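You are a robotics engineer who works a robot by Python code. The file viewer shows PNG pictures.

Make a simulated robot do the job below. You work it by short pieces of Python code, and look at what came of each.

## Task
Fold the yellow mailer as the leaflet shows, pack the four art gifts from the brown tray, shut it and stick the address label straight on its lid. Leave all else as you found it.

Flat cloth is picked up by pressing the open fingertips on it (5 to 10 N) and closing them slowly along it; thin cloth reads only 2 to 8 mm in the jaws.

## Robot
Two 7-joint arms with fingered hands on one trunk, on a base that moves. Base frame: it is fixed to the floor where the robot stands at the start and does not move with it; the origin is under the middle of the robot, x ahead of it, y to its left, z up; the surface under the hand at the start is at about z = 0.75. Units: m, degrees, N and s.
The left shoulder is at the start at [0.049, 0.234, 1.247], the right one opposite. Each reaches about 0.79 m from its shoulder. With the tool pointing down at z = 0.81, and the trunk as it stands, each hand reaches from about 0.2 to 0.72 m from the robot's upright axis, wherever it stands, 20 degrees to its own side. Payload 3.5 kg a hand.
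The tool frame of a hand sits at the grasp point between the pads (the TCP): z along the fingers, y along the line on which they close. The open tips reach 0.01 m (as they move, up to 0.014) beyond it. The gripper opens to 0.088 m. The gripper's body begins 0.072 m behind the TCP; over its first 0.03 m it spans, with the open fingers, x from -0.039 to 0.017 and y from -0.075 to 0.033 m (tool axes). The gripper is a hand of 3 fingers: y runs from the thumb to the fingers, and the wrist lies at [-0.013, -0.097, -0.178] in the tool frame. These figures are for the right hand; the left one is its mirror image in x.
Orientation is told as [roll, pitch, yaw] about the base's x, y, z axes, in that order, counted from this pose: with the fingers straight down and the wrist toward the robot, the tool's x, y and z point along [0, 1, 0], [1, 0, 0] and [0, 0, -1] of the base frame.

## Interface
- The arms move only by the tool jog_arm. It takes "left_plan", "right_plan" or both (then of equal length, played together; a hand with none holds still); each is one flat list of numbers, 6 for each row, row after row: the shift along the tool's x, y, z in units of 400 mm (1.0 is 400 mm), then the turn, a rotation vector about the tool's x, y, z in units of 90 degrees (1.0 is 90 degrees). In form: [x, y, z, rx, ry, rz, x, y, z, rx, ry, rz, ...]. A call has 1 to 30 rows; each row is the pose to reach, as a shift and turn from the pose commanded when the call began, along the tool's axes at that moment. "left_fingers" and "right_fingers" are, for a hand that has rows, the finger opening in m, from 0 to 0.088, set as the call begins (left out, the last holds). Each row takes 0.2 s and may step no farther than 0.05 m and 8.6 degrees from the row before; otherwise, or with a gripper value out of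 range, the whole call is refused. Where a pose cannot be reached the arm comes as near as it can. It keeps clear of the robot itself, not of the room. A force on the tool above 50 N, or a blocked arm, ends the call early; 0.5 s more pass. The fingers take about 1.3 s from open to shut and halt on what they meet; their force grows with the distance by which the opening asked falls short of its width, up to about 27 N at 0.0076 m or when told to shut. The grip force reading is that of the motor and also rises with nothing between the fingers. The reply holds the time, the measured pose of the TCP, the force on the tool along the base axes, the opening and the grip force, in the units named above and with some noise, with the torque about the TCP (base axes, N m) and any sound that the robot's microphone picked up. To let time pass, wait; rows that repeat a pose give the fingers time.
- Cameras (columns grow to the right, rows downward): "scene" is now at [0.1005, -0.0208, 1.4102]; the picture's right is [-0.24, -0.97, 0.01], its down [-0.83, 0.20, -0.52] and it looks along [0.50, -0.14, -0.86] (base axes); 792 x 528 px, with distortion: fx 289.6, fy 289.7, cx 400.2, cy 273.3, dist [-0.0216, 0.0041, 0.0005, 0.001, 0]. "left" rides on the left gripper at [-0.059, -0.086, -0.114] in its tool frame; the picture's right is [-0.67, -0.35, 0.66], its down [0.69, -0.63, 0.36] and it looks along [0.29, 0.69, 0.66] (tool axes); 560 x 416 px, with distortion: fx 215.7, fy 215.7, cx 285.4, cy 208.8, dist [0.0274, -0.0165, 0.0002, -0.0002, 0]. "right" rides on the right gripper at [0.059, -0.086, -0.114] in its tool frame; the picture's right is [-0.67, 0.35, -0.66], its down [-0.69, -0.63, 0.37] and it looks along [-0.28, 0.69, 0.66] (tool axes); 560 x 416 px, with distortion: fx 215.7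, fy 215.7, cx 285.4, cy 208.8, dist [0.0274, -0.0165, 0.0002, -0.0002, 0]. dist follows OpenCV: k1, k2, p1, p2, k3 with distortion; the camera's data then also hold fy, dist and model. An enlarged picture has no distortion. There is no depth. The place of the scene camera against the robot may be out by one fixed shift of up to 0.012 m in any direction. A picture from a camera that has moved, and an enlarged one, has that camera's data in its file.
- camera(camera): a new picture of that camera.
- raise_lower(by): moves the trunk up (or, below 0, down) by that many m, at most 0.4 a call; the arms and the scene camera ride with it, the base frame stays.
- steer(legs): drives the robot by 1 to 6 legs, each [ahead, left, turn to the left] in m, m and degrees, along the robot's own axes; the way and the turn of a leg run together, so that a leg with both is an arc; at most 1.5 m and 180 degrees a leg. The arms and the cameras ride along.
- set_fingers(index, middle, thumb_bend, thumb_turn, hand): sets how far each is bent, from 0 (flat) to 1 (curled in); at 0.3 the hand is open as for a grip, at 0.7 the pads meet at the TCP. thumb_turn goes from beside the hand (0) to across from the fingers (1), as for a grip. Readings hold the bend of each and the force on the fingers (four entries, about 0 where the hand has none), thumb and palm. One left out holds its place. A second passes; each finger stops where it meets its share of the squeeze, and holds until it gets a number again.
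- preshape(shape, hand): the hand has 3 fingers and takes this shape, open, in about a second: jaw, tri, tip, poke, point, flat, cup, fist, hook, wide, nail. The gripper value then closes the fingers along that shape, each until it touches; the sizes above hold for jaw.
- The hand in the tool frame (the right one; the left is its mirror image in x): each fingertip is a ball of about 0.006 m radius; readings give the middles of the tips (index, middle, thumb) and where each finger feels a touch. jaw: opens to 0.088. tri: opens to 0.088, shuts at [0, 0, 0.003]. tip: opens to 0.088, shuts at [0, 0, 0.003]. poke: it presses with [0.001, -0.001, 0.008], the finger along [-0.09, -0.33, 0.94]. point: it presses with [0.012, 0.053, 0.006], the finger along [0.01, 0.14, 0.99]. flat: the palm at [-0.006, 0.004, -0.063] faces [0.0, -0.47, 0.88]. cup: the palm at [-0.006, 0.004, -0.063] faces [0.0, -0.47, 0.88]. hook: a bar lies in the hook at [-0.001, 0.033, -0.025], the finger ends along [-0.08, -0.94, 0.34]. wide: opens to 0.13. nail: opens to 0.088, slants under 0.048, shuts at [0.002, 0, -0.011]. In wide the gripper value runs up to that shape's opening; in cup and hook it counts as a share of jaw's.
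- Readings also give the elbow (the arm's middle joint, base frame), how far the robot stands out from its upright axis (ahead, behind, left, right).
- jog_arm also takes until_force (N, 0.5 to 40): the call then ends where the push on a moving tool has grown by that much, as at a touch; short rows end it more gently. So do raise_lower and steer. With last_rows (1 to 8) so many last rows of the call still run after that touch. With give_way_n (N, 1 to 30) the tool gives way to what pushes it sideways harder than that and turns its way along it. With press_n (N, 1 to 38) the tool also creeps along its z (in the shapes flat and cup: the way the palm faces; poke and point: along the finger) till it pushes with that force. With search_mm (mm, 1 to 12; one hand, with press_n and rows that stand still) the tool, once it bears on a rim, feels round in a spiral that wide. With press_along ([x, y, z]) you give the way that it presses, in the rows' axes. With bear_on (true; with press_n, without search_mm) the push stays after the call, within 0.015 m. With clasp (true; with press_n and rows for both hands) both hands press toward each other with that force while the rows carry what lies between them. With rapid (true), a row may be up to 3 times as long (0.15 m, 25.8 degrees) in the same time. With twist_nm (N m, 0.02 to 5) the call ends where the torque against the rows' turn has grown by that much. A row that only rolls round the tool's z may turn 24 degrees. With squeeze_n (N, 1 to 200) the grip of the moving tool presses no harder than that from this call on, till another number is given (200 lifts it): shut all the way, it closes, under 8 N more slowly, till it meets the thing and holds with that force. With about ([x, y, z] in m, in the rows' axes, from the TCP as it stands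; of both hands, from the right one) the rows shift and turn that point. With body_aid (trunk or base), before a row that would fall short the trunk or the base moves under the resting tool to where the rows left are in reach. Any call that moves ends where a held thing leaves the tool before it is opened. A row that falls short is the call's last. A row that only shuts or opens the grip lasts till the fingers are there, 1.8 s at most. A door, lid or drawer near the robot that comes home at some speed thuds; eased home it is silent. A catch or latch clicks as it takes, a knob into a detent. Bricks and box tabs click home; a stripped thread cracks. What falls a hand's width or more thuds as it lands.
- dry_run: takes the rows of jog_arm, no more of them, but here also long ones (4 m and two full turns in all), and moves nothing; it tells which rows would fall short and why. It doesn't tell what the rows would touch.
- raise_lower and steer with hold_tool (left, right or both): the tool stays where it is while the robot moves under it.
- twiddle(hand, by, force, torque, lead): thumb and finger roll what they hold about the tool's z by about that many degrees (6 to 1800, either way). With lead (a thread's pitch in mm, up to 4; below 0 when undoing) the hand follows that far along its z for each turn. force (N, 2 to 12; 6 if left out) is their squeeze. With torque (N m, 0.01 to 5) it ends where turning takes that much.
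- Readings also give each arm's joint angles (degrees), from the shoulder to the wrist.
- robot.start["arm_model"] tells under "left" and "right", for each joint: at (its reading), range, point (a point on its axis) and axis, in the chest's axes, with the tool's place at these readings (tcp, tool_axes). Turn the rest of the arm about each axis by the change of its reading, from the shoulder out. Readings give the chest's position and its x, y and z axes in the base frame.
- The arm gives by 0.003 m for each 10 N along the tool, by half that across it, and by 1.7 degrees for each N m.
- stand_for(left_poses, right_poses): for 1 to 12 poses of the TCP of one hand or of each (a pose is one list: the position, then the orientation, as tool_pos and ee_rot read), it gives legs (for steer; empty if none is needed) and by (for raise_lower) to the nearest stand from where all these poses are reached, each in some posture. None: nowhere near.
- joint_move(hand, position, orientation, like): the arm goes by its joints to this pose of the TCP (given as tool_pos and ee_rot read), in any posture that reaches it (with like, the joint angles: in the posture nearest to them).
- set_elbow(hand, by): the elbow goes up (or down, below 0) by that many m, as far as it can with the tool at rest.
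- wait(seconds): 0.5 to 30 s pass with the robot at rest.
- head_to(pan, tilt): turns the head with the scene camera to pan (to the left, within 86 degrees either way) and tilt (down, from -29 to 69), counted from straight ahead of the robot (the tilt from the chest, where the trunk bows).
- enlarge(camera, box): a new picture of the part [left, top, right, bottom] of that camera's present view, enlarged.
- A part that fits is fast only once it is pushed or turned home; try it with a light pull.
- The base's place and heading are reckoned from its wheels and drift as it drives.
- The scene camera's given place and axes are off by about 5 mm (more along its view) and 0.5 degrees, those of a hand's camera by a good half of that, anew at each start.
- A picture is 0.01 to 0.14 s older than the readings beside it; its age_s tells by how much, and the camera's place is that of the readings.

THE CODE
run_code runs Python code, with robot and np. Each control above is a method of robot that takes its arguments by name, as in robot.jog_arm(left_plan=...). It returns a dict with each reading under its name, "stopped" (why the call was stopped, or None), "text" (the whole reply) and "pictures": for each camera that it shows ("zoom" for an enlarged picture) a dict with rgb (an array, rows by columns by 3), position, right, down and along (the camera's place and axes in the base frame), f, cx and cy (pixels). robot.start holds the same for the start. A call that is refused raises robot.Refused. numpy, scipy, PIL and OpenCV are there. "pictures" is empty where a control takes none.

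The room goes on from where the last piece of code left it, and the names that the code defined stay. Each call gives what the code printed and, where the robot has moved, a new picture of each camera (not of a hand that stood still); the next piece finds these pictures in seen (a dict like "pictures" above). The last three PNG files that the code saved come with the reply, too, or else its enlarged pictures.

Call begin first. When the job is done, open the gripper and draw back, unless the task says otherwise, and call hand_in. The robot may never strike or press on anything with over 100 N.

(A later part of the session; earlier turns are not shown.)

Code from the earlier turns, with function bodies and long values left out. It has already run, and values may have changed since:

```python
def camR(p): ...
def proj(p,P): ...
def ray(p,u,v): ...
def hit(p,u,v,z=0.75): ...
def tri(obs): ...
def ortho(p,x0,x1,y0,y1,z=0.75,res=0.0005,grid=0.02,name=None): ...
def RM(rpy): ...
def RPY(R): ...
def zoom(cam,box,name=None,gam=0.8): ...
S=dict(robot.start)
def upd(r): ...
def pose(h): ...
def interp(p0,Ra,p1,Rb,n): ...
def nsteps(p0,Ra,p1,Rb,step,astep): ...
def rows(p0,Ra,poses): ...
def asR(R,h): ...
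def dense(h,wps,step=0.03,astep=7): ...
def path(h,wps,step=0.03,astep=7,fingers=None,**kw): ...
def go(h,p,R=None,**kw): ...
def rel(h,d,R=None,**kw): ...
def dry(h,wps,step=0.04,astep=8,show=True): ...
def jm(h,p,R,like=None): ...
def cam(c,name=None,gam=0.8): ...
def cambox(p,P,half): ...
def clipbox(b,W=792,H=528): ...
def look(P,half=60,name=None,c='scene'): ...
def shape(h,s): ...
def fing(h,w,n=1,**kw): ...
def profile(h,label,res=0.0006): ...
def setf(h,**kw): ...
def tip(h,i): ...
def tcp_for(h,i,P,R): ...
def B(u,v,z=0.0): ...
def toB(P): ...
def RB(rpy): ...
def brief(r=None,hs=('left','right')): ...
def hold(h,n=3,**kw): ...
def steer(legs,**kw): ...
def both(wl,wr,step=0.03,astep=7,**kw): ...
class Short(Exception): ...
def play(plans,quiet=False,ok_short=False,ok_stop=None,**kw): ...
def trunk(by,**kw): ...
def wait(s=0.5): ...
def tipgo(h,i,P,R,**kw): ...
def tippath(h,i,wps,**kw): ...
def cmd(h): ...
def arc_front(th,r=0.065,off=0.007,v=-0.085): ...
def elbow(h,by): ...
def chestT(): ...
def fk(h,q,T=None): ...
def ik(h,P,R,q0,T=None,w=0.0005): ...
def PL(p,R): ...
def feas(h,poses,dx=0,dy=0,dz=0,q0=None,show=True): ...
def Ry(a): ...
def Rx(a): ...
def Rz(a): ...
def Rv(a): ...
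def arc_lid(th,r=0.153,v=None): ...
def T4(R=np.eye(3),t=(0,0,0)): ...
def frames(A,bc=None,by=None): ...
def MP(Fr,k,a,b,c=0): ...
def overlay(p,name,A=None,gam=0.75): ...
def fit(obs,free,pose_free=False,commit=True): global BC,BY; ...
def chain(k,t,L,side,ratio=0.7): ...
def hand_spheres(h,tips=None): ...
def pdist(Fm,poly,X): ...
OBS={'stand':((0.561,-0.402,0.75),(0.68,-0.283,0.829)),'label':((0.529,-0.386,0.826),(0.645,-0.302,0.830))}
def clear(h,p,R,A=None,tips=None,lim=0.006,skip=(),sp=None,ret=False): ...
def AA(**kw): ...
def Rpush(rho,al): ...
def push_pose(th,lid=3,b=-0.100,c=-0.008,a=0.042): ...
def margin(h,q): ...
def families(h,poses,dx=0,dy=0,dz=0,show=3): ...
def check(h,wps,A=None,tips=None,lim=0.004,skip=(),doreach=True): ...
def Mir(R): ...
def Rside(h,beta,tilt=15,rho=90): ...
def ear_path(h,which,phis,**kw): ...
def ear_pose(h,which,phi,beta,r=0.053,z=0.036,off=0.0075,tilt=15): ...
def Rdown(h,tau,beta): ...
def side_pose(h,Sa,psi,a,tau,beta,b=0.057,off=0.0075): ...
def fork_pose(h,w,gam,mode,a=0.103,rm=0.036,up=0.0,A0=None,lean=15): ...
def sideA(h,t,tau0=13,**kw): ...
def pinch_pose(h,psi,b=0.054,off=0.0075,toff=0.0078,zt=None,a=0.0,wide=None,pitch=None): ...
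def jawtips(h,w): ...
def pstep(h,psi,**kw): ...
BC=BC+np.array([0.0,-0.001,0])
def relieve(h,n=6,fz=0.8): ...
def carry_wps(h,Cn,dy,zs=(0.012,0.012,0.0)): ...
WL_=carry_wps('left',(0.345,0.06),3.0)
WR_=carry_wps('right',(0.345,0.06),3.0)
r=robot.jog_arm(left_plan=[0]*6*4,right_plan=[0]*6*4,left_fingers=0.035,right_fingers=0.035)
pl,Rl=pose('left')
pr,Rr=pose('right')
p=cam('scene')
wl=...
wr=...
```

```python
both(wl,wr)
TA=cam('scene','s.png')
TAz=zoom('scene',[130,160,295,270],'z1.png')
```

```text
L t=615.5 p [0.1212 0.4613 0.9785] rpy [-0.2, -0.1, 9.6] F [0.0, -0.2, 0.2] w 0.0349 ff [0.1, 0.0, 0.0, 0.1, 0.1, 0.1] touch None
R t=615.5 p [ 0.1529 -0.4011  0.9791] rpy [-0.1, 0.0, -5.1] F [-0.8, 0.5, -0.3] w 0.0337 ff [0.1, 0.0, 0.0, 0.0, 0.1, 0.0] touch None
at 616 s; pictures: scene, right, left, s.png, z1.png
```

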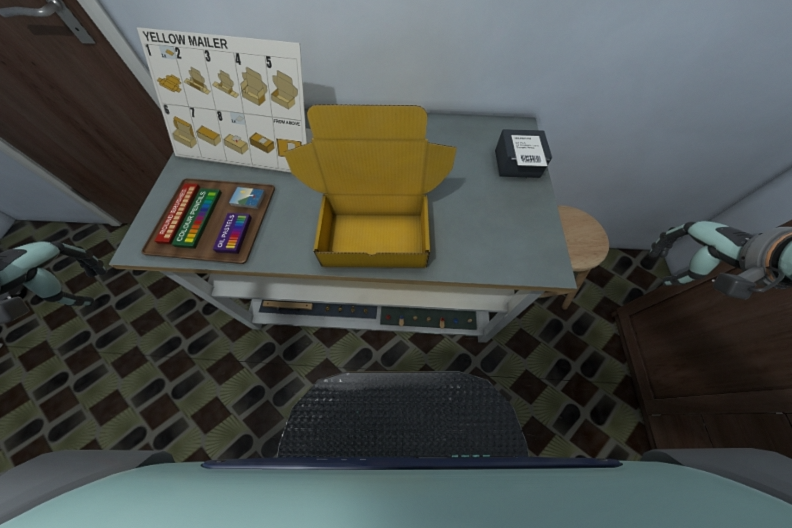

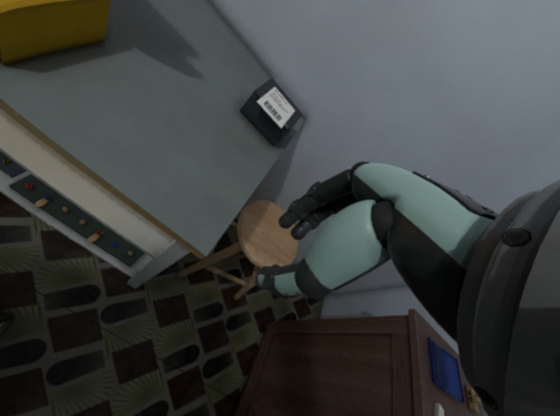

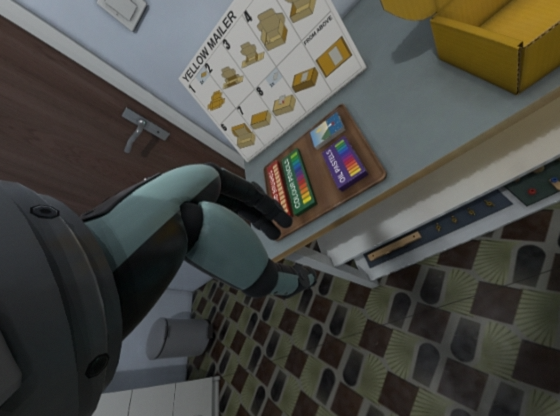

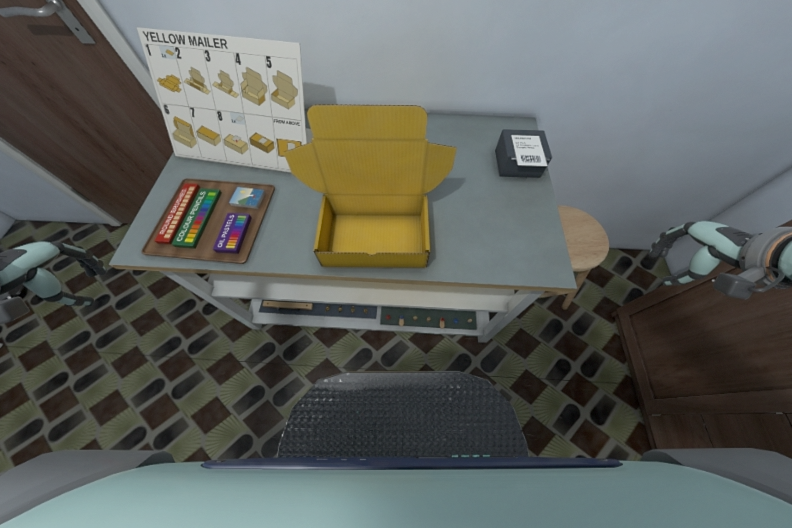

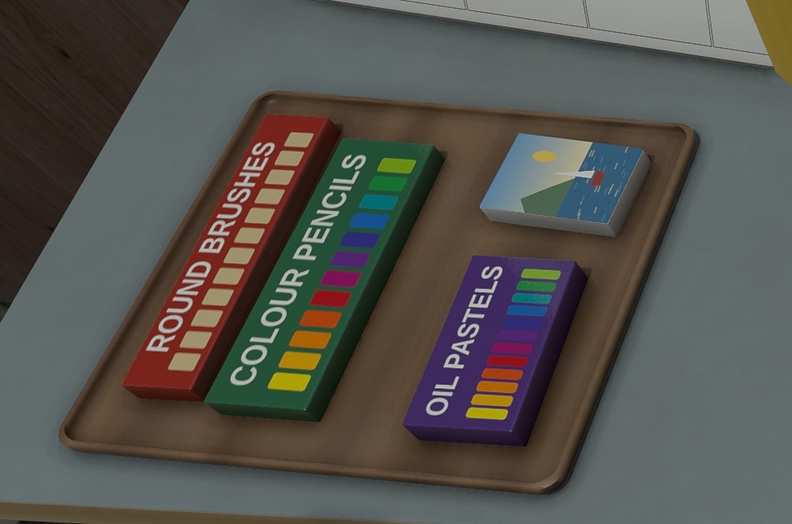

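```python
print(S['robot x, y, heading'],S['stands out'],S['trunk travel left (down, up)'],S['chest position'])
picks=[(np.array([0.42,0.59,0.762]),RM([0,0,-90])),(np.array([0.41,0.53,0.762]),RM([0,0,-90])),(np.array([0.36,0.425,0.762]),RM([0,0,-90])),(np.array([0.48,0.42,0.762]),RM([0,0,0]))]
places=[(B(0.02,0,0.012),RB([0,0,0])),(B(-0.03,0,0.012),RB([0,0,0])),(B(-0.03,0,0.14),RB([0,0,0]))]
for dx,dy in [(0.11,0.17),(0.11,0.24),(0.08,0.2),(0.14,0.2)]:
    print('---',dx,dy)
    r=feas('left',picks+places,dx=dx,dy=dy)
```

```text
[-0.17, -0.0002, -0.2] [0.375, 0.244, 0.557, 0.6] [-0.269, 0.185] [-0.1711, -0.0, 1.1928]
--- 0.11 0.17
    left [0.42  0.59  0.762] err 0.0000 0.0 [  42.   36.    8.   32.   99. -116.  -77.] elb [0.19 0.56 1.02] wr [0.43 0.69 0.94]
    left [0.41  0.53  0.762] err 0.0000 0.0 [  32.   32.    5.   55.  103. -117.  -62.] elb [0.15 0.55 0.98] wr [0.42 0.63 0.94]
    left [0.36  0.425 0.762] err 0.0000 0.0 [  19.   25.   -1.   84.  100. -114.  -45.] elb [0.09 0.53 0.93] wr [0.37 0.52 0.94]
    left [0.48  0.42  0.762] err 0.0000 0.0 [ 22.   4.   7.  85.  25. -76.  21.] elb [0.1  0.43 0.91] wr [0.38 0.43 0.94]
    left [0.364 0.062 0.762] err 0.0000 0.0 [ 23. -20. -36.  73.  -8. -86.  74.] elb [0.07 0.28 0.93] wr [0.27 0.07 0.94]
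    left [0.314 0.062 0.762] err 0.0000 0.0 [ 13. -19. -43.  82. -10. -89.  75.] elb [0.03 0.29 0.92] wr [0.22 0.07 0.94]
    left [0.314 0.062 0.89 ] err 0.0000 0.0 [  23.  -20.  -45.   99.   12. -123.   85.] elb [0.07 0.28 0.93] wr [0.22 0.07 1.07]
--- 0.11 0.24
    left [0.42  0.59  0.762] err 0.0000 0.0 [  34.   30.    7.   53.  100. -117.  -63.] elb [0.16 0.61 0.98] wr [0.43 0.69 0.94]
    left [0.41  0.53  0.762] err 0.0000 0.0 [  29.   25.    4.   66.   98. -116.  -54.] elb [0.14 0.59 0.96] wr [0.42 0.63 0.94]
    left [0.36  0.425 0.762] err 0.0000 0.0 [  20.   17.   -4.   87.   92. -113.  -40.] elb [0.09 0.56 0.92] wr [0.37 0.52 0.94]
    left [0.48  0.42  0.762] err 0.0000 0.0 [ 23.  -2.   2.  84.  16. -76.  27.] elb [0.1  0.46 0.91] wr [0.38 0.43 0.94]
    left [0.364 0.062 0.762] err 0.0000 0.0 [ 45. -20. -54.  52.  12. -88.  98.] elb [0.14 0.33 0.98] wr [0.27 0.07 0.94]
    left [0.314 0.062 0.762] err 0.0000 0.0 [ 36. -19. -58.  63.  10. -96. 102.] elb [0.11 0.34 0.95] wr [0.22 0.07 0.94]
    left [0.314 0.062 0.89 ] err 0.0000 0.0 [  43.  -20.  -52.   82.   29. -126.  108.] elb [0.14 0.33 0.97] wr [0.22 0.07 1.07]
--- 0.08 0.2
    left [0.42  0.59  0.762] err 0.0000 0.0 [  53.   32.   21.   15.   78. -110.  -86.] elb [0.2  0.57 1.06] wr [0.43 0.69 0.94]
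    left [0.41  0.53  0.762] err 0.0000 0.0 [  40.   22.   19.   48.   87. -122.  -64.] elb [0.15 0.54 0.98] wr [0.42 0.63 0.94]
    left [0.36  0.425 0.762] err 0.0000 0.0 [  26.   11.   11.   78.   89. -125.  -45.] elb [0.09 0.49 0.92] wr [0.37 0.52 0.94]
    left [0.48  0.42  0.762] err 0.0000 0.0 [ 29.  -3.  13.  77.  16. -73.  16.] elb [0.1  0.42 0.92] wr [0.38 0.43 0.94]
    left [0.364 0.062 0.762] err 0.0000 0.0 [ 37. -20. -38.  58.  -1. -84.  82.] elb [0.09 0.3  0.96] wr [0.27 0.07 0.94]
    left [0.314 0.062 0.762] err 0.0000 0.0 [ 26. -20. -44.  69.  -3. -90.  84.] elb [0.05 0.31 0.94] wr [0.22 0.07 0.94]
    left [0.314 0.062 0.89 ] err 0.0000 0.0 [  35.  -20.  -43.   87.   17. -120.   91.] elb [0.08 0.3  0.95] wr [0.22 0.07 1.07]
--- 0.14 0.2
    left [0.42  0.59  0.762] err 0.0000 0.0 [  29.   37.    3.   56.  108. -116.  -64.] elb [0.16 0.61 0.98] wr [0.43 0.69 0.94]
    left [0.41  0.53  0.762] err 0.0000 0.0 [  24.   33.   -0.   70.  106. -113.  -55.] elb [0.14 0.59 0.96] wr [0.42 0.63 0.94]
    left [0.36  0.425 0.762] err 0.0000 0.0 [  14.   26.   -7.   93.   98. -109.  -41.] elb [0.09 0.57 0.93] wr [0.37 0.52 0.94]
    left [0.48  0.42  0.762] err 0.0000 0.0 [ 17.   2.   2.  93.  22. -79.  26.] elb [0.1  0.45 0.9 ] wr [0.38 0.43 0.94]
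    left [0.364 0.062 0.762] err 0.0000 0.0 [ 24. -20. -45.  71.  -4. -91.  84.] elb [0.1  0.31 0.93] wr [0.27 0.07 0.94]
    left [0.314 0.062 0.762] err 0.0000 0.0 [ 15. -19. -51.  79.  -7. -95.  86.] elb [0.06 0.32 0.92] wr [0.22 0.07 0.94]
    left [0.314 0.062 0.89 ] err 0.0000 0.0 [  26.  -20.  -52.   96.   18. -129.   98.] elb [0.11 0.31 0.94] wr [0.22 0.07 1.07]
at 616 s; pictures: none, as the robot has not moved
```

```python
steer([[0.10,0.15,0.2]])
print(S['robot x, y, heading'])
r=robot.head_to(pan=20,tilt=58); upd(r)
TB=cam('scene','s.png')
TBz=look(np.array([0.42,0.50,0.76]),half=85,name='z1.png')
overlay(TB,'o.png')
```

```text
L t=617.5 p [0.2207 0.6123 0.9765] rpy [-0.5, 0.0, 9.8] F [0.0, 0.1, -0.6] w 0.0349 ff [0.0, 0.0, 0.0, 0.0, 0.0, 0.0] touch None
R t=617.5 p [ 0.2533 -0.2473  0.9796] rpy [-0.1, -0.1, -4.8] F [-0.3, -0.1, -0.4] w 0.0337 ff [0.0, 0.0, 0.0, 0.1, 0.1, 0.1] touch None
base [-0.0689, 0.1512, 0.2]
[-0.0689, 0.1512, 0.2]
at 619 s; pictures: scene, right, left, s.png, z1.png, o.png
```

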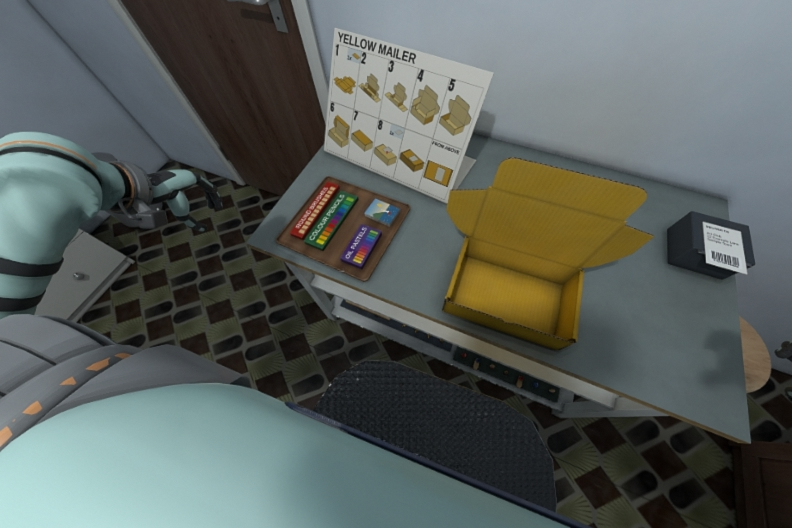

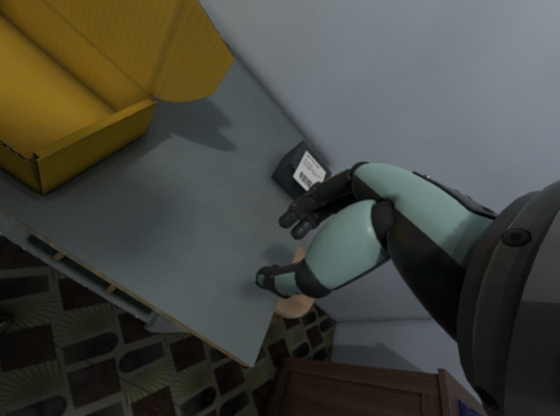

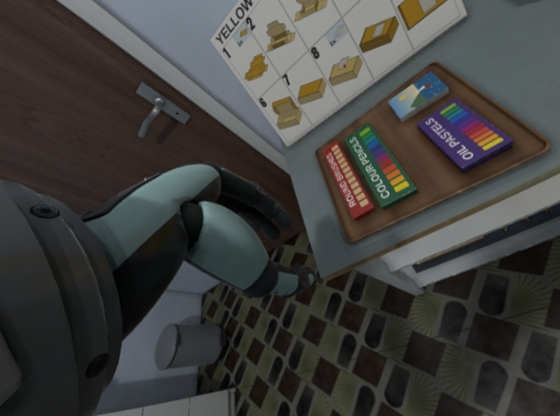

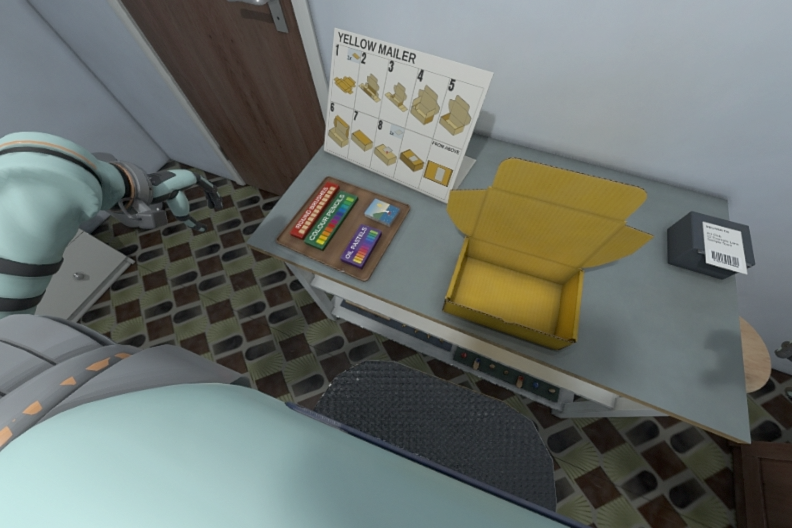

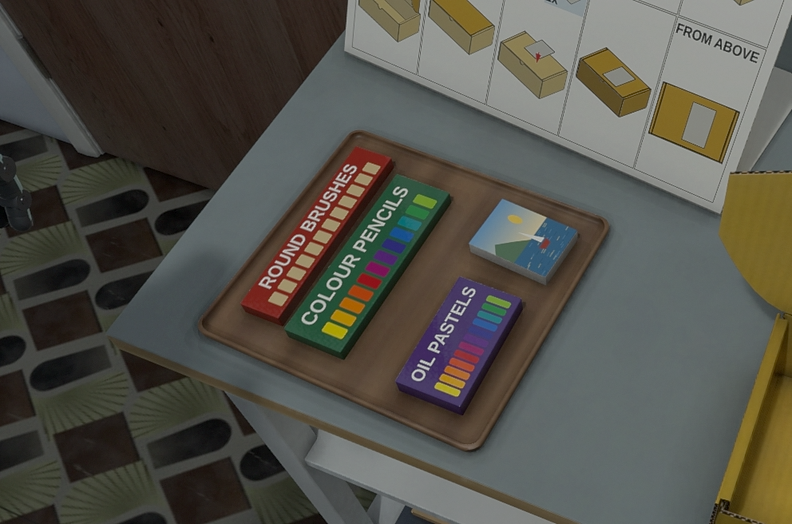

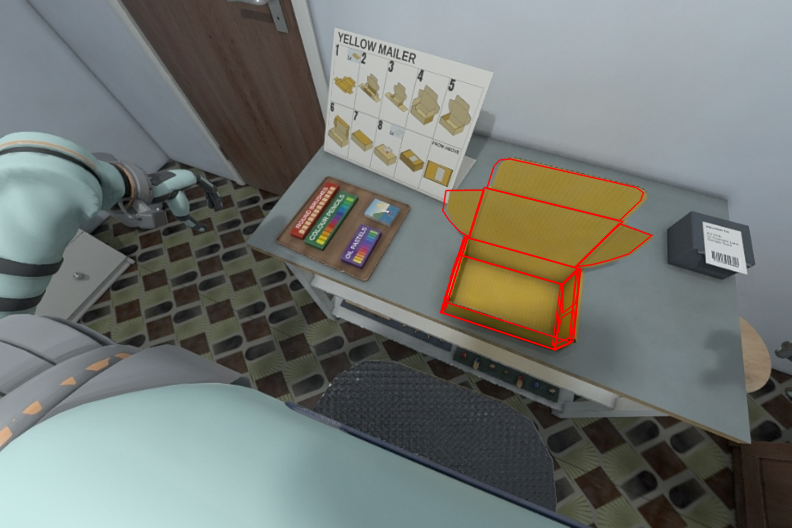

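```python
L0=seen['left']
wl=[(np.array([0.33,0.62,0.95]),RM([0,0,-40])),(np.array([0.38,0.62,0.87]),RM([0,0,-90]))]
c,ok=check('left',wl)
if ok and not c: path('left',wl)
L1=cam('left','l1.png')
print(S['left_joint angles'])
```

```text
check left {} every row is in reach
L t=622.5 p [0.3794 0.6185 0.8709] rpy [-0.1, 0.1, -90.3] F [-0.4, 0.3, 1.1] w 0.0349 ff [0.1, 0.0, 0.0, 0.1, 0.1, 0.0] touch None
[32.8, 53.9, -2.5, 56.4, 131.7, -128.1, -55.2]
at 623 s; pictures: scene, left, l1.png
```

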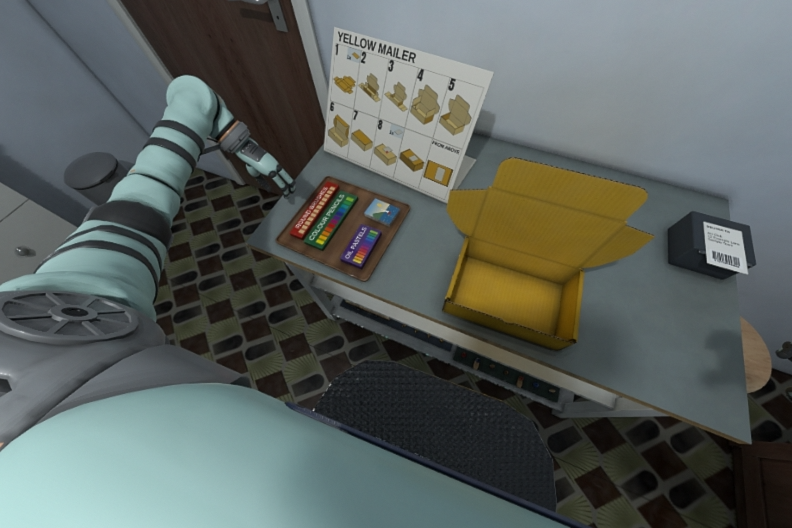

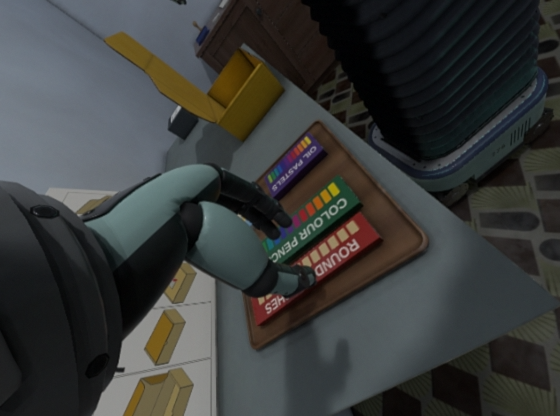

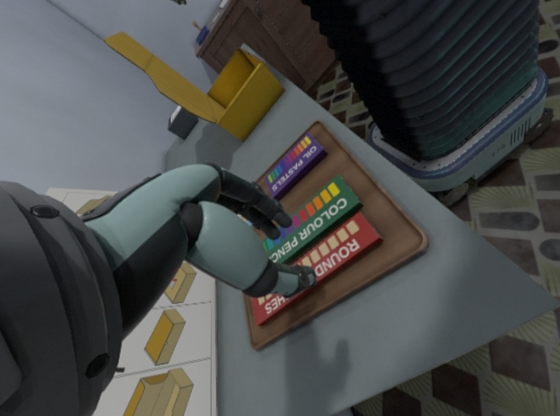

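```python
L1z=zoom('left',[240,110,440,350],'z0.png')
wl=[(np.array([0.37,0.63,0.90]),RM([0,0,-50])),(np.array([0.36,0.63,0.90]),RM([0,0,-10]))]
c,ok=check('left',wl)
if ok and not c: path('left',wl)
L2=cam('left','l2.png')
L2z=zoom('left',[270,20,560,300],'z1.png')
```

```text
check left {} every row is in reach
L t=625.3 p [0.3617 0.6327 0.9   ] rpy [-0.1, -0.2, -9.6] F [-0.6, -0.3, -0.3] w 0.0349 ff [0.1, 0.0, 0.1, 0.1, 0.0, 0.1] touch None
at 625 s; pictures: scene, left, z0.png, l2.png, z1.png
```

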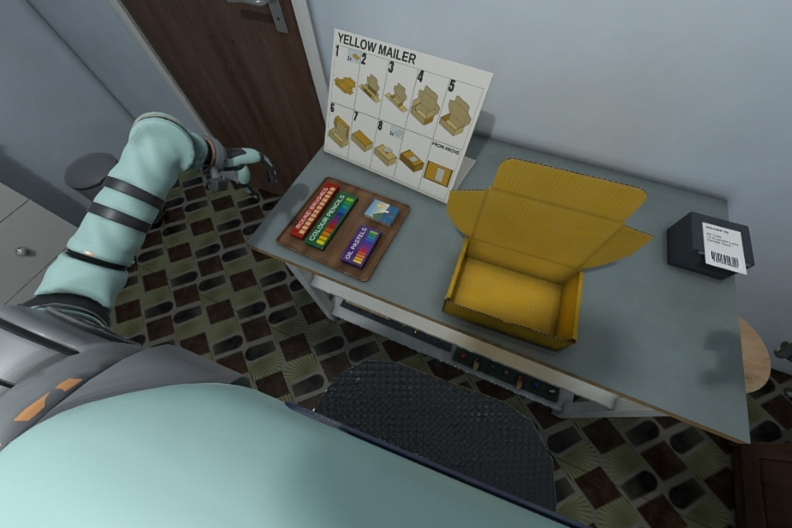

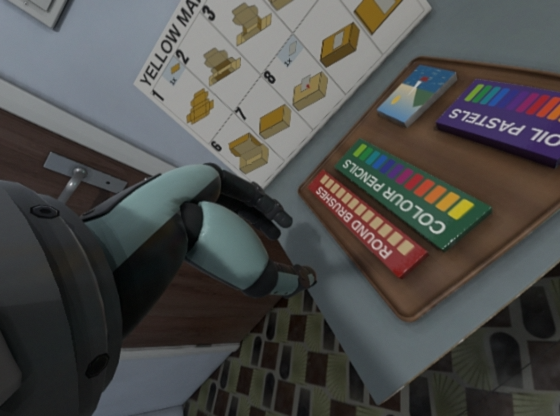

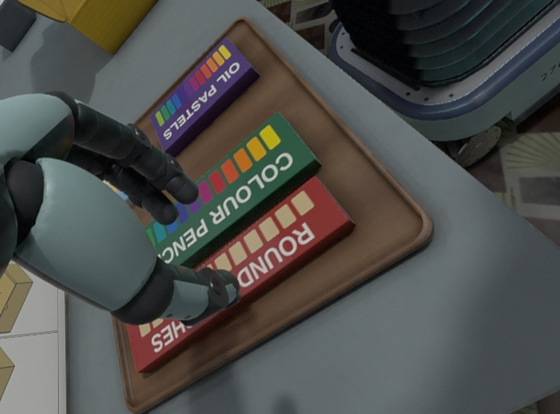

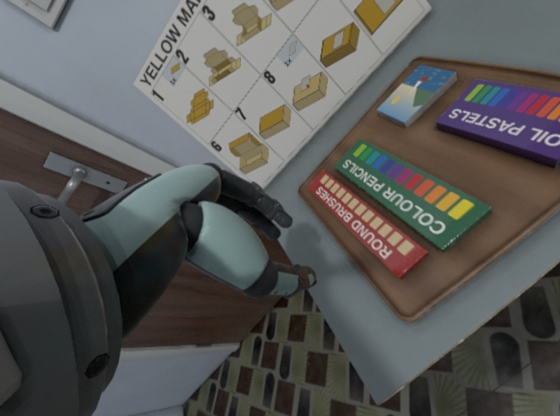

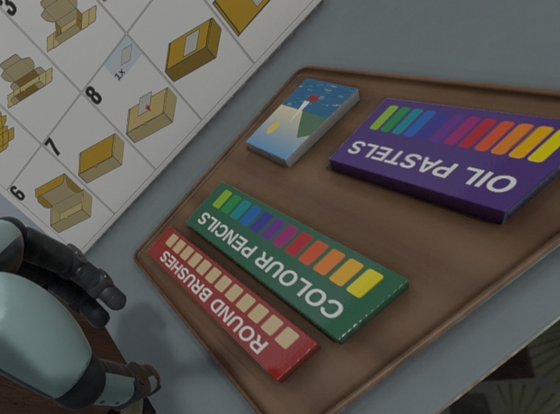

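```python
from scipy.optimize import least_squares
from PIL import Image, ImageDraw
obsG={
'red':[(TAz,dict(NL=(123,386),NR=(194,391),FR=(327,117),FL=(263,115))),(TBz,dict(NL=(242,305),NR=(277,320),FR=(388,157),FL=(355,147))),(L2z,dict(NL=(279,381),NR=(318,345),FR=(171,227),FL=(148,251)))],
'green':[(TAz,dict(NL=(205,402),NR=(317,407),FR=(433,144),FL=(338,139))),(TBz,dict(NL=(285,330),NR=(341,353),FR=(446,192),FL=(398,174))),(L2z,dict(NL=(338,341),NR=(409,281),FR=(222,182),FL=(186,219)))],
'purple':[(TAz,dict(NL=(404,425),NR=(525,431),FR=(574,261),FL=(473,256))),(TBz,dict(NL=(396,381),NR=(460,408),FR=(520,300),FL=(459,277))),(L2z,dict(NL=(505,213),FL=(330,159),FR=(385,97)))],
'canvas':[(TAz,dict(NL=(480,207),NR=(610,222),FR=(643,148),FL=(519,133))),(TBz,dict(NL=(469,243),NR=(545,276),FR=(577,231),FL=(502,198))),(L2z,dict(NL=(286,160),NR=(358,89),FR=(306,78),FL=(246,141)))]}
SG=dict(NL=(-1,1),NR=(-1,-1),FR=(1,-1),FL=(1,1))
def gcorner(g,k,z=None):
    x,y,zt,yaw,L,W=g
    return np.array([x,y,zt if z is None else z])+Rz(yaw)@np.array([SG[k][0]*L/2,SG[k][1]*W/2,0])
G={}
for n,ob in obsG.items():
    def res(g,ob=ob):
        o=[]
        for p,d in ob:
            for k,px in d.items():
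                o+=list((np.array(proj(p,gcorner(g,k))).ravel()[:2]-px)/p['f']*500)
        return o
    r=least_squares(res,[0.42,0.5,0.775,0,0.15,0.05]); G[n]=r.x
    print(n,r.x.round(4),'rms',np.sqrt(np.mean(np.square(r.fun))).round(2))
    for p,d in ob:
        def res1(g): 
            gg=[g[0],g[1],r.x[2],g[2],g[3],g[4]]
            return res(gg,[(p,d)])
        r1=least_squares(res1,r.x[[0,1,3,4,5]]); print('   single',r1.x.round(4))
def gover(p,name,zb=0.755,GG=None):
    im=Image.fromarray((255*(p['rgb']/255.)**0.75).astype('uint8')); d=ImageDraw.Draw(im)
    for n,g in (GG or G).items():
        ks=['NL','NR','FR','FL']
        T=[tuple(np.array(proj(p,gcorner(g,k))).ravel()[:2]) for k in ks]
        Bt=[tuple(np.array(proj(p,gcorner(g,k,zb))).ravel()[:2]) for k in ks]
        d.line(T+[T[0]],fill=(255,255,0))
        for a,b in zip(T,Bt): d.line([a,b],fill=(0,255,255))
    im.save(name)
gover(TAz,'a.png'); gover(L1z,'b.png'); gover(L2z,'c.png')
```

```text
red [ 0.4323  0.5857  0.7683 -3.7985  0.1879  0.0364] rms 2.01
   single [ 0.4303  0.5876 -2.9505  0.1915  0.0384]
   single [ 0.4268  0.5814 -3.1101  0.1908  0.0349]
   single [ 0.4332  0.5855 -3.8866  0.1887  0.0363]
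green [ 0.419   0.5285  0.7668 -5.2778  0.1815  0.0542] rms 2.45
   single [ 0.4164  0.5305 -3.6648  0.1824  0.0588]
   single [ 0.4127  0.5243 -4.5267  0.1831  0.0524]
   single [ 0.4202  0.528  -5.5446  0.1833  0.0539]
purple [ 0.3686  0.4211  0.7675 -3.969   0.1106  0.0581] rms 2.77
   single [ 0.3653  0.4231 -1.9955  0.1103  0.0605]
   single [ 0.3614  0.4179 -3.9199  0.1095  0.0577]
   single [ 0.3696  0.4206 -4.2873  0.1115  0.0575]
canvas [ 0.4831  0.4128  0.7659 -8.6687  0.056   0.0753] rms 1.87
   single [ 0.4809  0.4145 -8.3099  0.0558  0.077 ]
   single [ 0.4772  0.4086 -9.2844  0.0552  0.0764]
   single [ 0.4843  0.4123 -8.9214  0.0568  0.0752]
at 625 s; pictures: a.png, b.png, c.png
```

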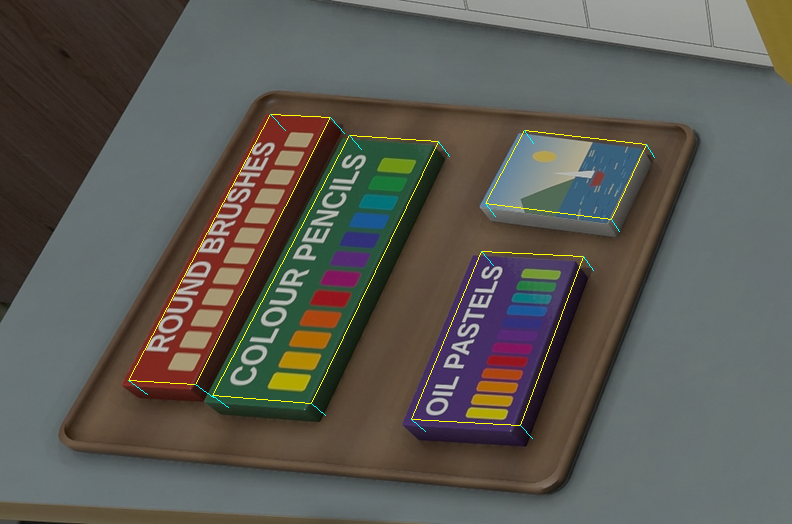

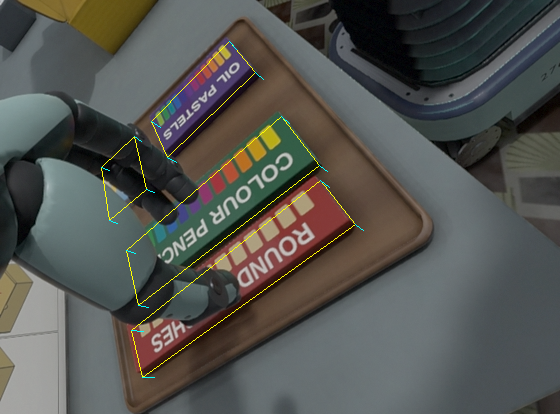

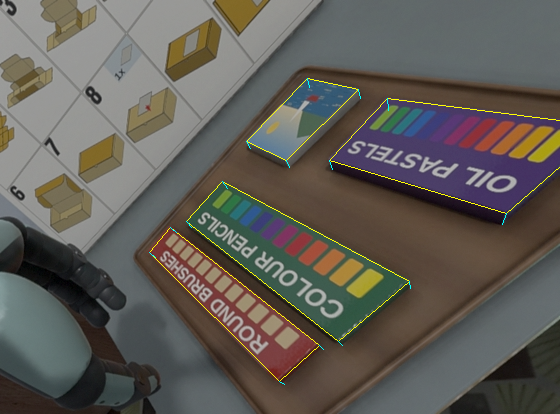

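```python
print(jawtips('left',0.06))
for w in (0.046,0.066):
  for pitch in (-15,-8,0,8,15):
    okk=[]
    for u in np.arange(-0.06,0.06,0.004):
        R=RB([0,pitch,0])
        c=clear('left',B(u,0,0.012),R,tips=jawtips('left',w),lim=0.003,skip=('base',))
        if not c: okk.append(round(u,3))
    print(w,pitch,okk[:1],okk[-1:], RB([0,pitch,0])[:,2].round(2))
```

```text
[[-0.005, 0.036, 0.003], [0.009, 0.036, 0.003], [0, -0.036, 0.002]]
0.046 -15 [] [] [ 0.26  0.   -0.97]
0.046 -8 [] [] [ 0.14  0.   -0.99]
0.046 0 [np.float64(-0.024)] [np.float64(0.024)] [ 0.  0. -1.]
0.046 8 [] [] [-0.14  0.   -0.99]
0.046 15 [] [] [-0.26  0.   -0.97]
0.066 -15 [] [] [ 0.26  0.   -0.97]
0.066 -8 [] [] [ 0.14  0.   -0.99]
0.066 0 [np.float64(-0.02)] [np.float64(0.024)] [ 0.  0. -1.]
0.066 8 [] [] [-0.14  0.   -0.99]
0.066 15 [] [] [-0.26  0.   -0.97]
at 625 s; pictures: none, as the robot has not moved
```

```python
print(clear('left',B(0,0,0.012),RB([0,8,0]),tips=jawtips('left',0.046),lim=0.003,skip=('base',)))
for w in (0.046,0.066):
  for pitch in (-15,-8,0,8,15,22):
    okk=[]
    for u in np.arange(-0.06,0.06,0.002):
        R=RB([0,pitch,0])
        c=clear('left',B(u,0,0.012),R,tips=jawtips('left',w),lim=0.003,skip=('base',))
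        c={k:v for k,v in c.items() if k!='table'}
        if not c: okk.append(round(float(u),3))
    print(w,pitch,okk[:1],okk[-1:])
# hand-camera-only refit
obsH={'red':[(L2z,obsG['red'][2][1]),(L1z,dict(NL=(353,221),NR=(316,177),FL=(137,372),FR=(127,325)))],
'green':[(L2z,obsG['green'][2][1]),(L1z,dict(NL=(316,159),NR=(278,113)))],
'purple':[(L2z,obsG['purple'][2][1]),(L1z,dict(NL=(253,68),NR=(227,37),FL=(165,151),FR=(149,118)))]}
for n,ob in obsH.items():
    def res(g,ob=ob):
        o=[]
        for p,d in ob:
            for k,px in d.items():
                o+=list((np.array(proj(p,gcorner(g,k))).ravel()[:2]-px)/p['f']*500)
        return o
    r=least_squares(res,[0.42,0.5,0.775,0,0.15,0.05])
    print(n,r.x.round(4),'rms',np.sqrt(np.mean(np.square(r.fun))).round(2))
```

```text
{'table:indextip': -1, 'table:middletip': -1}
0.046 -15 [] []
0.046 -8 [] []
0.046 0 [-0.026] [0.026]
0.046 8 [] []
0.046 15 [] []
0.046 22 [] []
0.066 -15 [] []
0.066 -8 [] []
0.066 0 [-0.022] [0.024]
0.066 8 [] []
0.066 15 [] []
0.066 22 [] []
red [ 0.4296  0.5852  0.775  -4.1552  0.1846  0.0358] rms 1.53
green [ 0.4152  0.53    0.7751 -5.4409  0.1767  0.052 ] rms 1.39
purple [ 0.3653  0.4278  0.7782 -4.2508  0.1065  0.0551] rms 1.31
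at 625 s; pictures: none, as the robot has not moved
```

```python
OBS_TRAY=OBS.pop('tray')
Rg=RM([0,0,-95])
fing('left',0.0,n=3,squeeze_n=5)
path('left',[(np.array([0.40,0.55,0.88]),RM([0,0,-55])),(np.array([0.435,0.476,0.80]),Rg)])
def touch(h,d,f=2.0,step=0.004):
    p,R=pose(h)
    try:
        r=play({h:dense(h,[(p+np.array(d),R)],step=step)},until_force=f,ok_stop=True)
    except Exception as e:
        print('ex',e)
    print(S['stopped'])
    return pose(h)[0]
p1=touch('left',[0,0,-0.045])
print('floor tcp',p1,S['left_fingertips'])
rel('left',[0,0,0.035])
go('left',np.array([0.42,0.529,0.795]),Rg)
p2=touch('left',[0,0,-0.03])
print('green tcp',p2,S['left_fingertips'])
rel('left',[0,0,0.02])
```

```text
L t=627.5 p [0.362  0.6326 0.8999] rpy [-0.1, -0.2, -9.8] F [-0.1, 0.2, -1.3] w 0.0001 ff [0.0, 0.0, 0.0, 0.0, 0.0, 0.0] touch None
L t=630.8 p [0.4334 0.4749 0.7997] rpy [-0.3, 0.1, -94.9] F [0.6, 1.0, 0.4] w 0.0001 ff [0.0, 0.0, 0.0, 0.1, 0.1, 0.0] touch None
STOPPED: stopped in row 11 (left hand): the force on the tool changed by as much as was asked; the commanded pose now lies on the row's line, as far along as the tool go
L t=633.5 p [0.4355 0.4726 0.764 ] rpy [-0.4, 0.2, -94.8] F [0.0, -0.5, 0.1] w 0.0001 ff [0.0, 0.0, 0.0, 0.0, 0.1, 0.0] touch None
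stopped in row 11 (left hand): the force on the tool changed by as much as was asked; the commanded pose now lies on the row's line, as far along as the tool got
floor tcp [0.4355 0.4726 0.764 ] [[-0.0056, 0.0019, 0.0033], [0.0096, 0.0002, 0.0035], [-0.0004, -0.0044, 0.0017]]
L t=634.3 p [0.4334 0.4746 0.7985] rpy [-0.4, 0.3, -94.8] F [-0.2, -0.3, 0.4] w 0.0001 ff [0.1, 0.0, 0.1, 0.0, 0.0, 0.0] touch None
L t=635.2 p [0.42   0.5303 0.7933] rpy [0.3, -0.3, -95.1] F [-0.3, -0.3, -0.4] w 0.0001 ff [0.0, 0.1, 0.0, 0.0, 0.1, 0.0] touch None
STOPPED: stopped in row 7 (left hand): the force on the tool changed by as much as was asked; the commanded pose now lies on the row's line, as far along as the tool got
L t=637.0 p [0.421  0.5304 0.777 ] rpy [0.3, -0.2, -95.1] F [0.3, -0.3, 0.3] w 0.0001 ff [0.1, 0.0, 0.0, 0.0, 0.0, 0.0] touch None
stopped in row 7 (left hand): the force on the tool changed by as much as was asked; the commanded pose now lies on the row's line, as far along as the tool got
green tcp [0.421  0.5304 0.777 ] [[-0.0056, 0.0019, 0.0033], [0.0096, 0.0002, 0.0035], [-0.0004, -0.0044, 0.0017]]
L t=637.6 p [0.4197 0.5294 0.796 ] rpy [0.2, -0.1, -95.1] F [-0.2, 0.8, 1.1] w 0.0001 ff [0.1, 0.0, 0.0, 0.1, 0.1, 0.0] touch None
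at 638 s; pictures: scene, left
```

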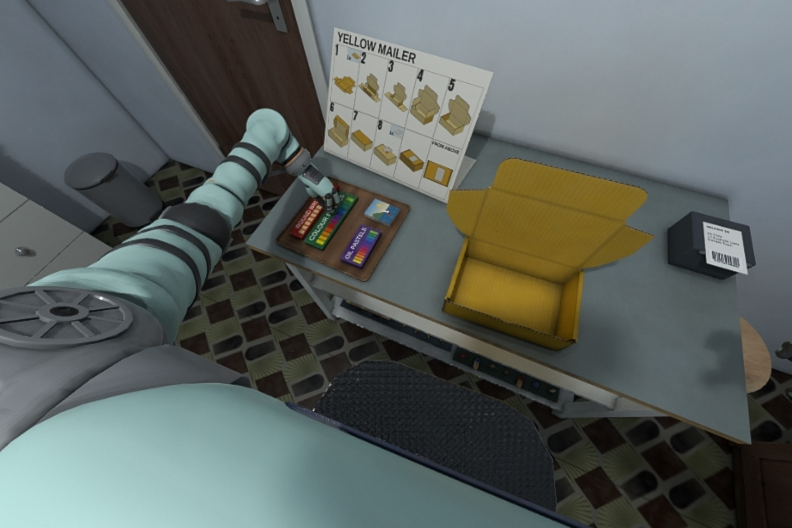

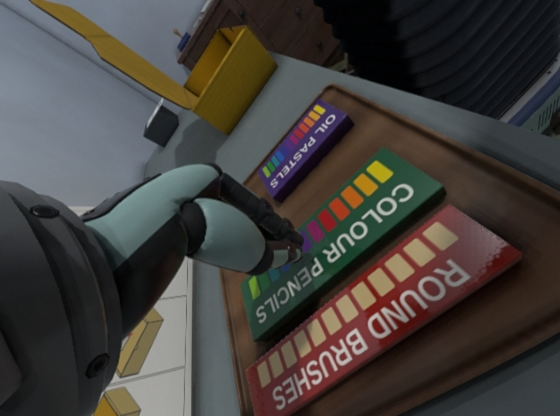

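```python
L3=cam('left')
L3z=zoom('left',[230,90,540,416],'z1.png')
ortho(L3,0.30,0.55,0.47,0.63,z=0.7678,res=0.0003,grid=0.01,name='o.png')
```

```text
at 638 s; pictures: z1.png, o.png
```

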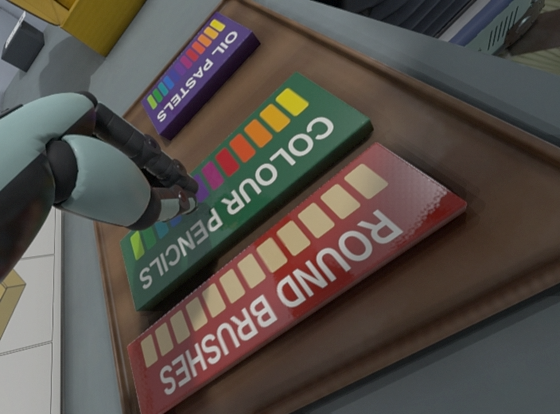

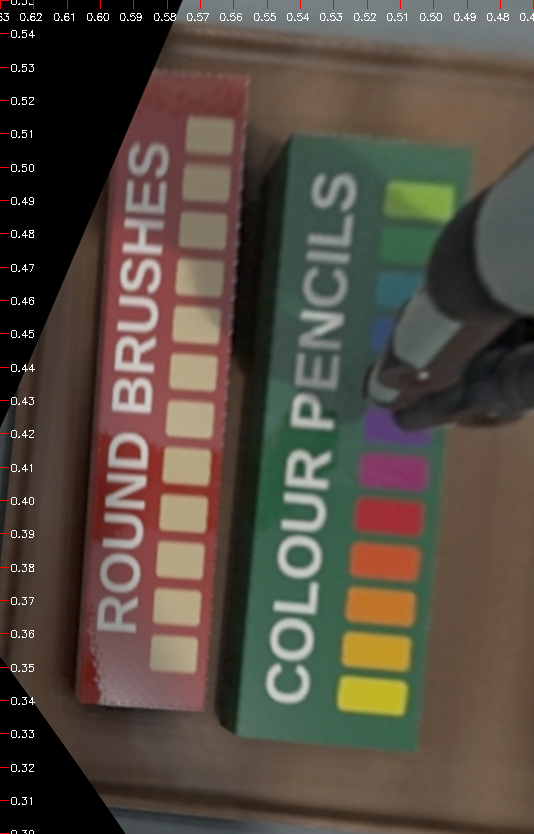

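```python
fing('left',0.064,n=5,squeeze_n=12)
print(S['left_fingertips'],S['left_gripper_width'])
Rg=RM([0,0,-95])
def thumb_at(P,w,R): return np.array(P)-R@np.array([0,-(w/2+0.006),0.002])
w=S['left_gripper_width']
go('left',thumb_at([0.4205,0.5580,0.778],w,Rg),Rg,step=0.01)
L4=cam('left')
p,R=pose('left')
T=p+R@np.array([0,-(w/2+0.006),0.002])
z=zoom('left',[260,230,420,350])
im=Image.fromarray((255*(z['rgb']/255.)**0.7).astype('uint8')); d=ImageDraw.Draw(im)
for dz,col in ((0,'yellow'),(-0.010,'cyan'),(-0.017,'white')):
    q=np.array(proj(z,T+np.array([0,0,dz]))).ravel(); rr=0.006*z['f']/np.linalg.norm(T-z['position'])
    d.ellipse([q[0]-rr,q[1]-rr,q[0]+rr,q[1]+rr],outline=col)
im.save('z1.png')
print(T)
ortho(L4,0.36,0.50,0.47,0.63,z=0.7678,res=0.0003,grid=0.01,name='o.png')
```

```text
L t=639.4 p [0.4197 0.5287 0.7964] rpy [0.2, -0.2, -95.1] F [0.0, -0.2, 0.5] w 0.0628 ff [0.0, 0.0, 0.0, 0.0, 0.1, 0.0] touch None
[[-0.0054, 0.0377, 0.0034], [0.009, 0.0382, 0.0032], [0.0002, -0.0385, 0.0017]] 0.0628
L t=640.3 p [0.419  0.52   0.7813] rpy [0.2, -0.2, -95.1] F [-0.4, -0.5, 0.1] w 0.0628 ff [0.0, 0.1, 0.1, 0.0, 0.0, 0.0] touch None
[0.4223 0.5572 0.7792]
at 640 s; pictures: scene, left, z1.png, o.png
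```

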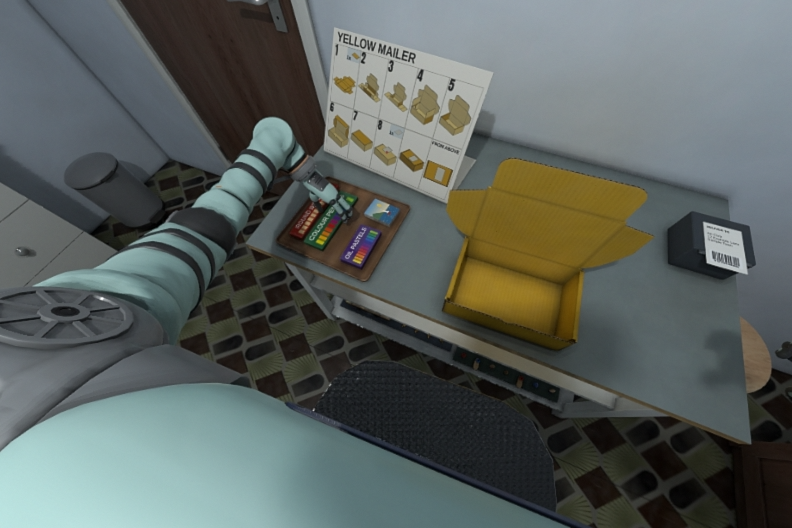

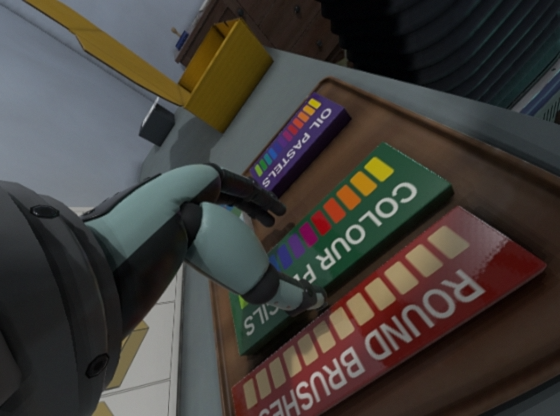

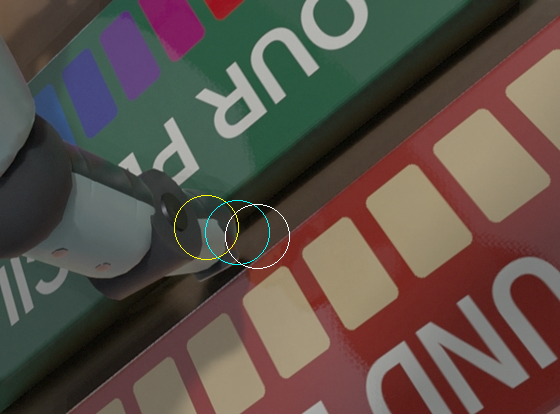

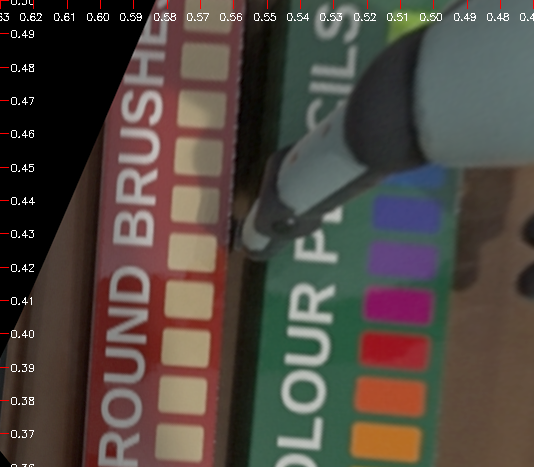

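```python
p,R=pose('left')
go('left',np.array([0.4175,0.5172,0.779]),Rg,step=0.01)
p1=touch('left',[0,0,-0.0145],f=2.5,step=0.003)
z=zoom('left',[230,150,480,400],'z1.png')
```

```text
L t=641.5 p [0.4142 0.5197 0.7789] rpy [0.0, 0.4, -95.2] F [-0.2, -1.1, 0.9] w 0.0628 ff [0.0, 0.1, 0.0, 0.1, 0.1, 0.0] touch None
L t=642.9 p [0.4157 0.5192 0.7643] rpy [0.0, 0.3, -95.2] F [-0.5, -0.3, 1.0] w 0.0628 ff [0.0, 0.1, 0.1, 0.1, 0.1, 0.1] touch None
None
at 643 s; pictures: scene, left, z1.png
```

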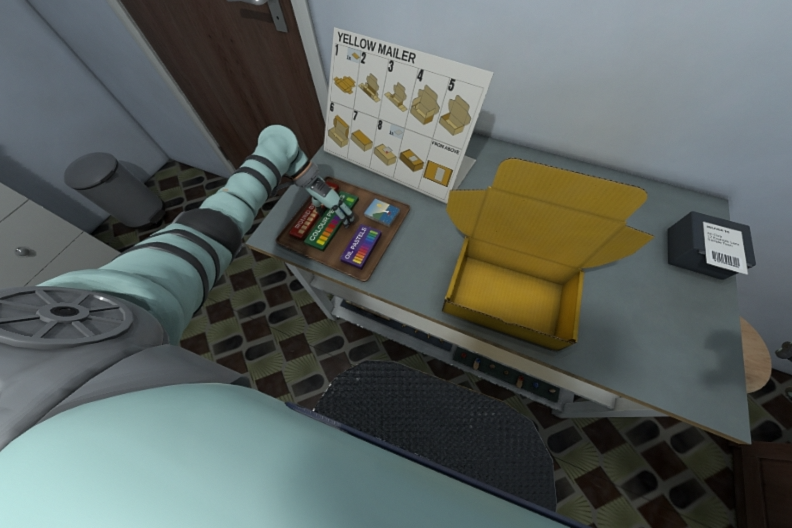

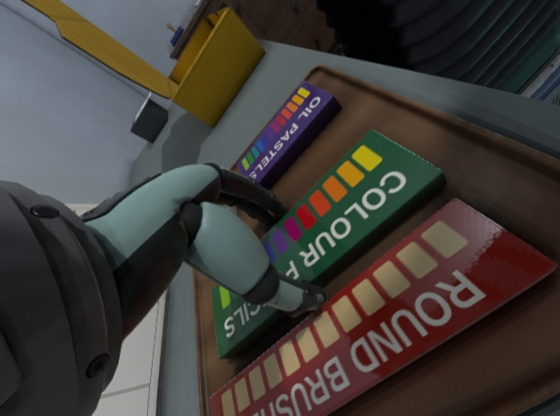

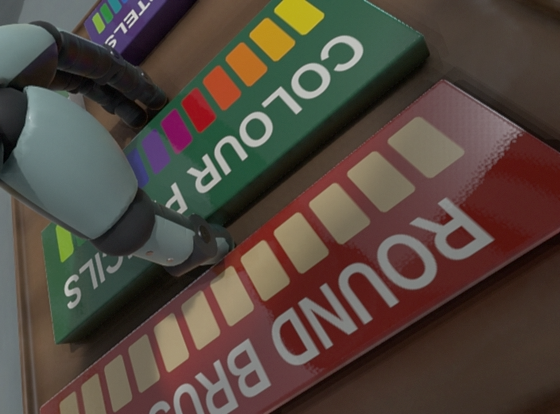

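```python
fing('left',0.0,n=5,squeeze_n=12)
print(S['left_fingertips'],S['left_gripper_width'])
Lg=cam('left')
PG,RG_=pose('left')
rel('left',[0,0,0.03],step=0.008)
z=zoom('left',[180,100,560,416],'z1.png')
```

```text
L t=644.4 p [0.4166 0.5188 0.764 ] rpy [0.0, 0.3, -95.3] F [-0.4, -0.6, 0.7] w 0.0489 ff [7.0, 4.5, 0.0, 0.1, 11.1, 0.0] touch [[-0.0056, 0.028, 0.0033], [0.0089, 0.0273, 0.0045], [-0.0001, -0.0274, 0.002]]
[[-0.0055, 0.0304, 0.0022], [0.009, 0.032, 0.0037], [-0.0004, -0.0309, 0.0021]] 0.0489
L t=645.7 p [0.4147 0.5193 0.7938] rpy [0.0, 0.3, -95.2] F [-0.5, 0.6, -0.8] w 0.0491 ff [7.0, 4.1, 0.0, 0.0, 11.2, 0.0] touch [[-0.0046, 0.0285, 0.0029], [0.0087, 0.0282, 0.0026], [0.0001, -0.0281, 0.0022]]
at 646 s; pictures: scene, left, z1.png
```

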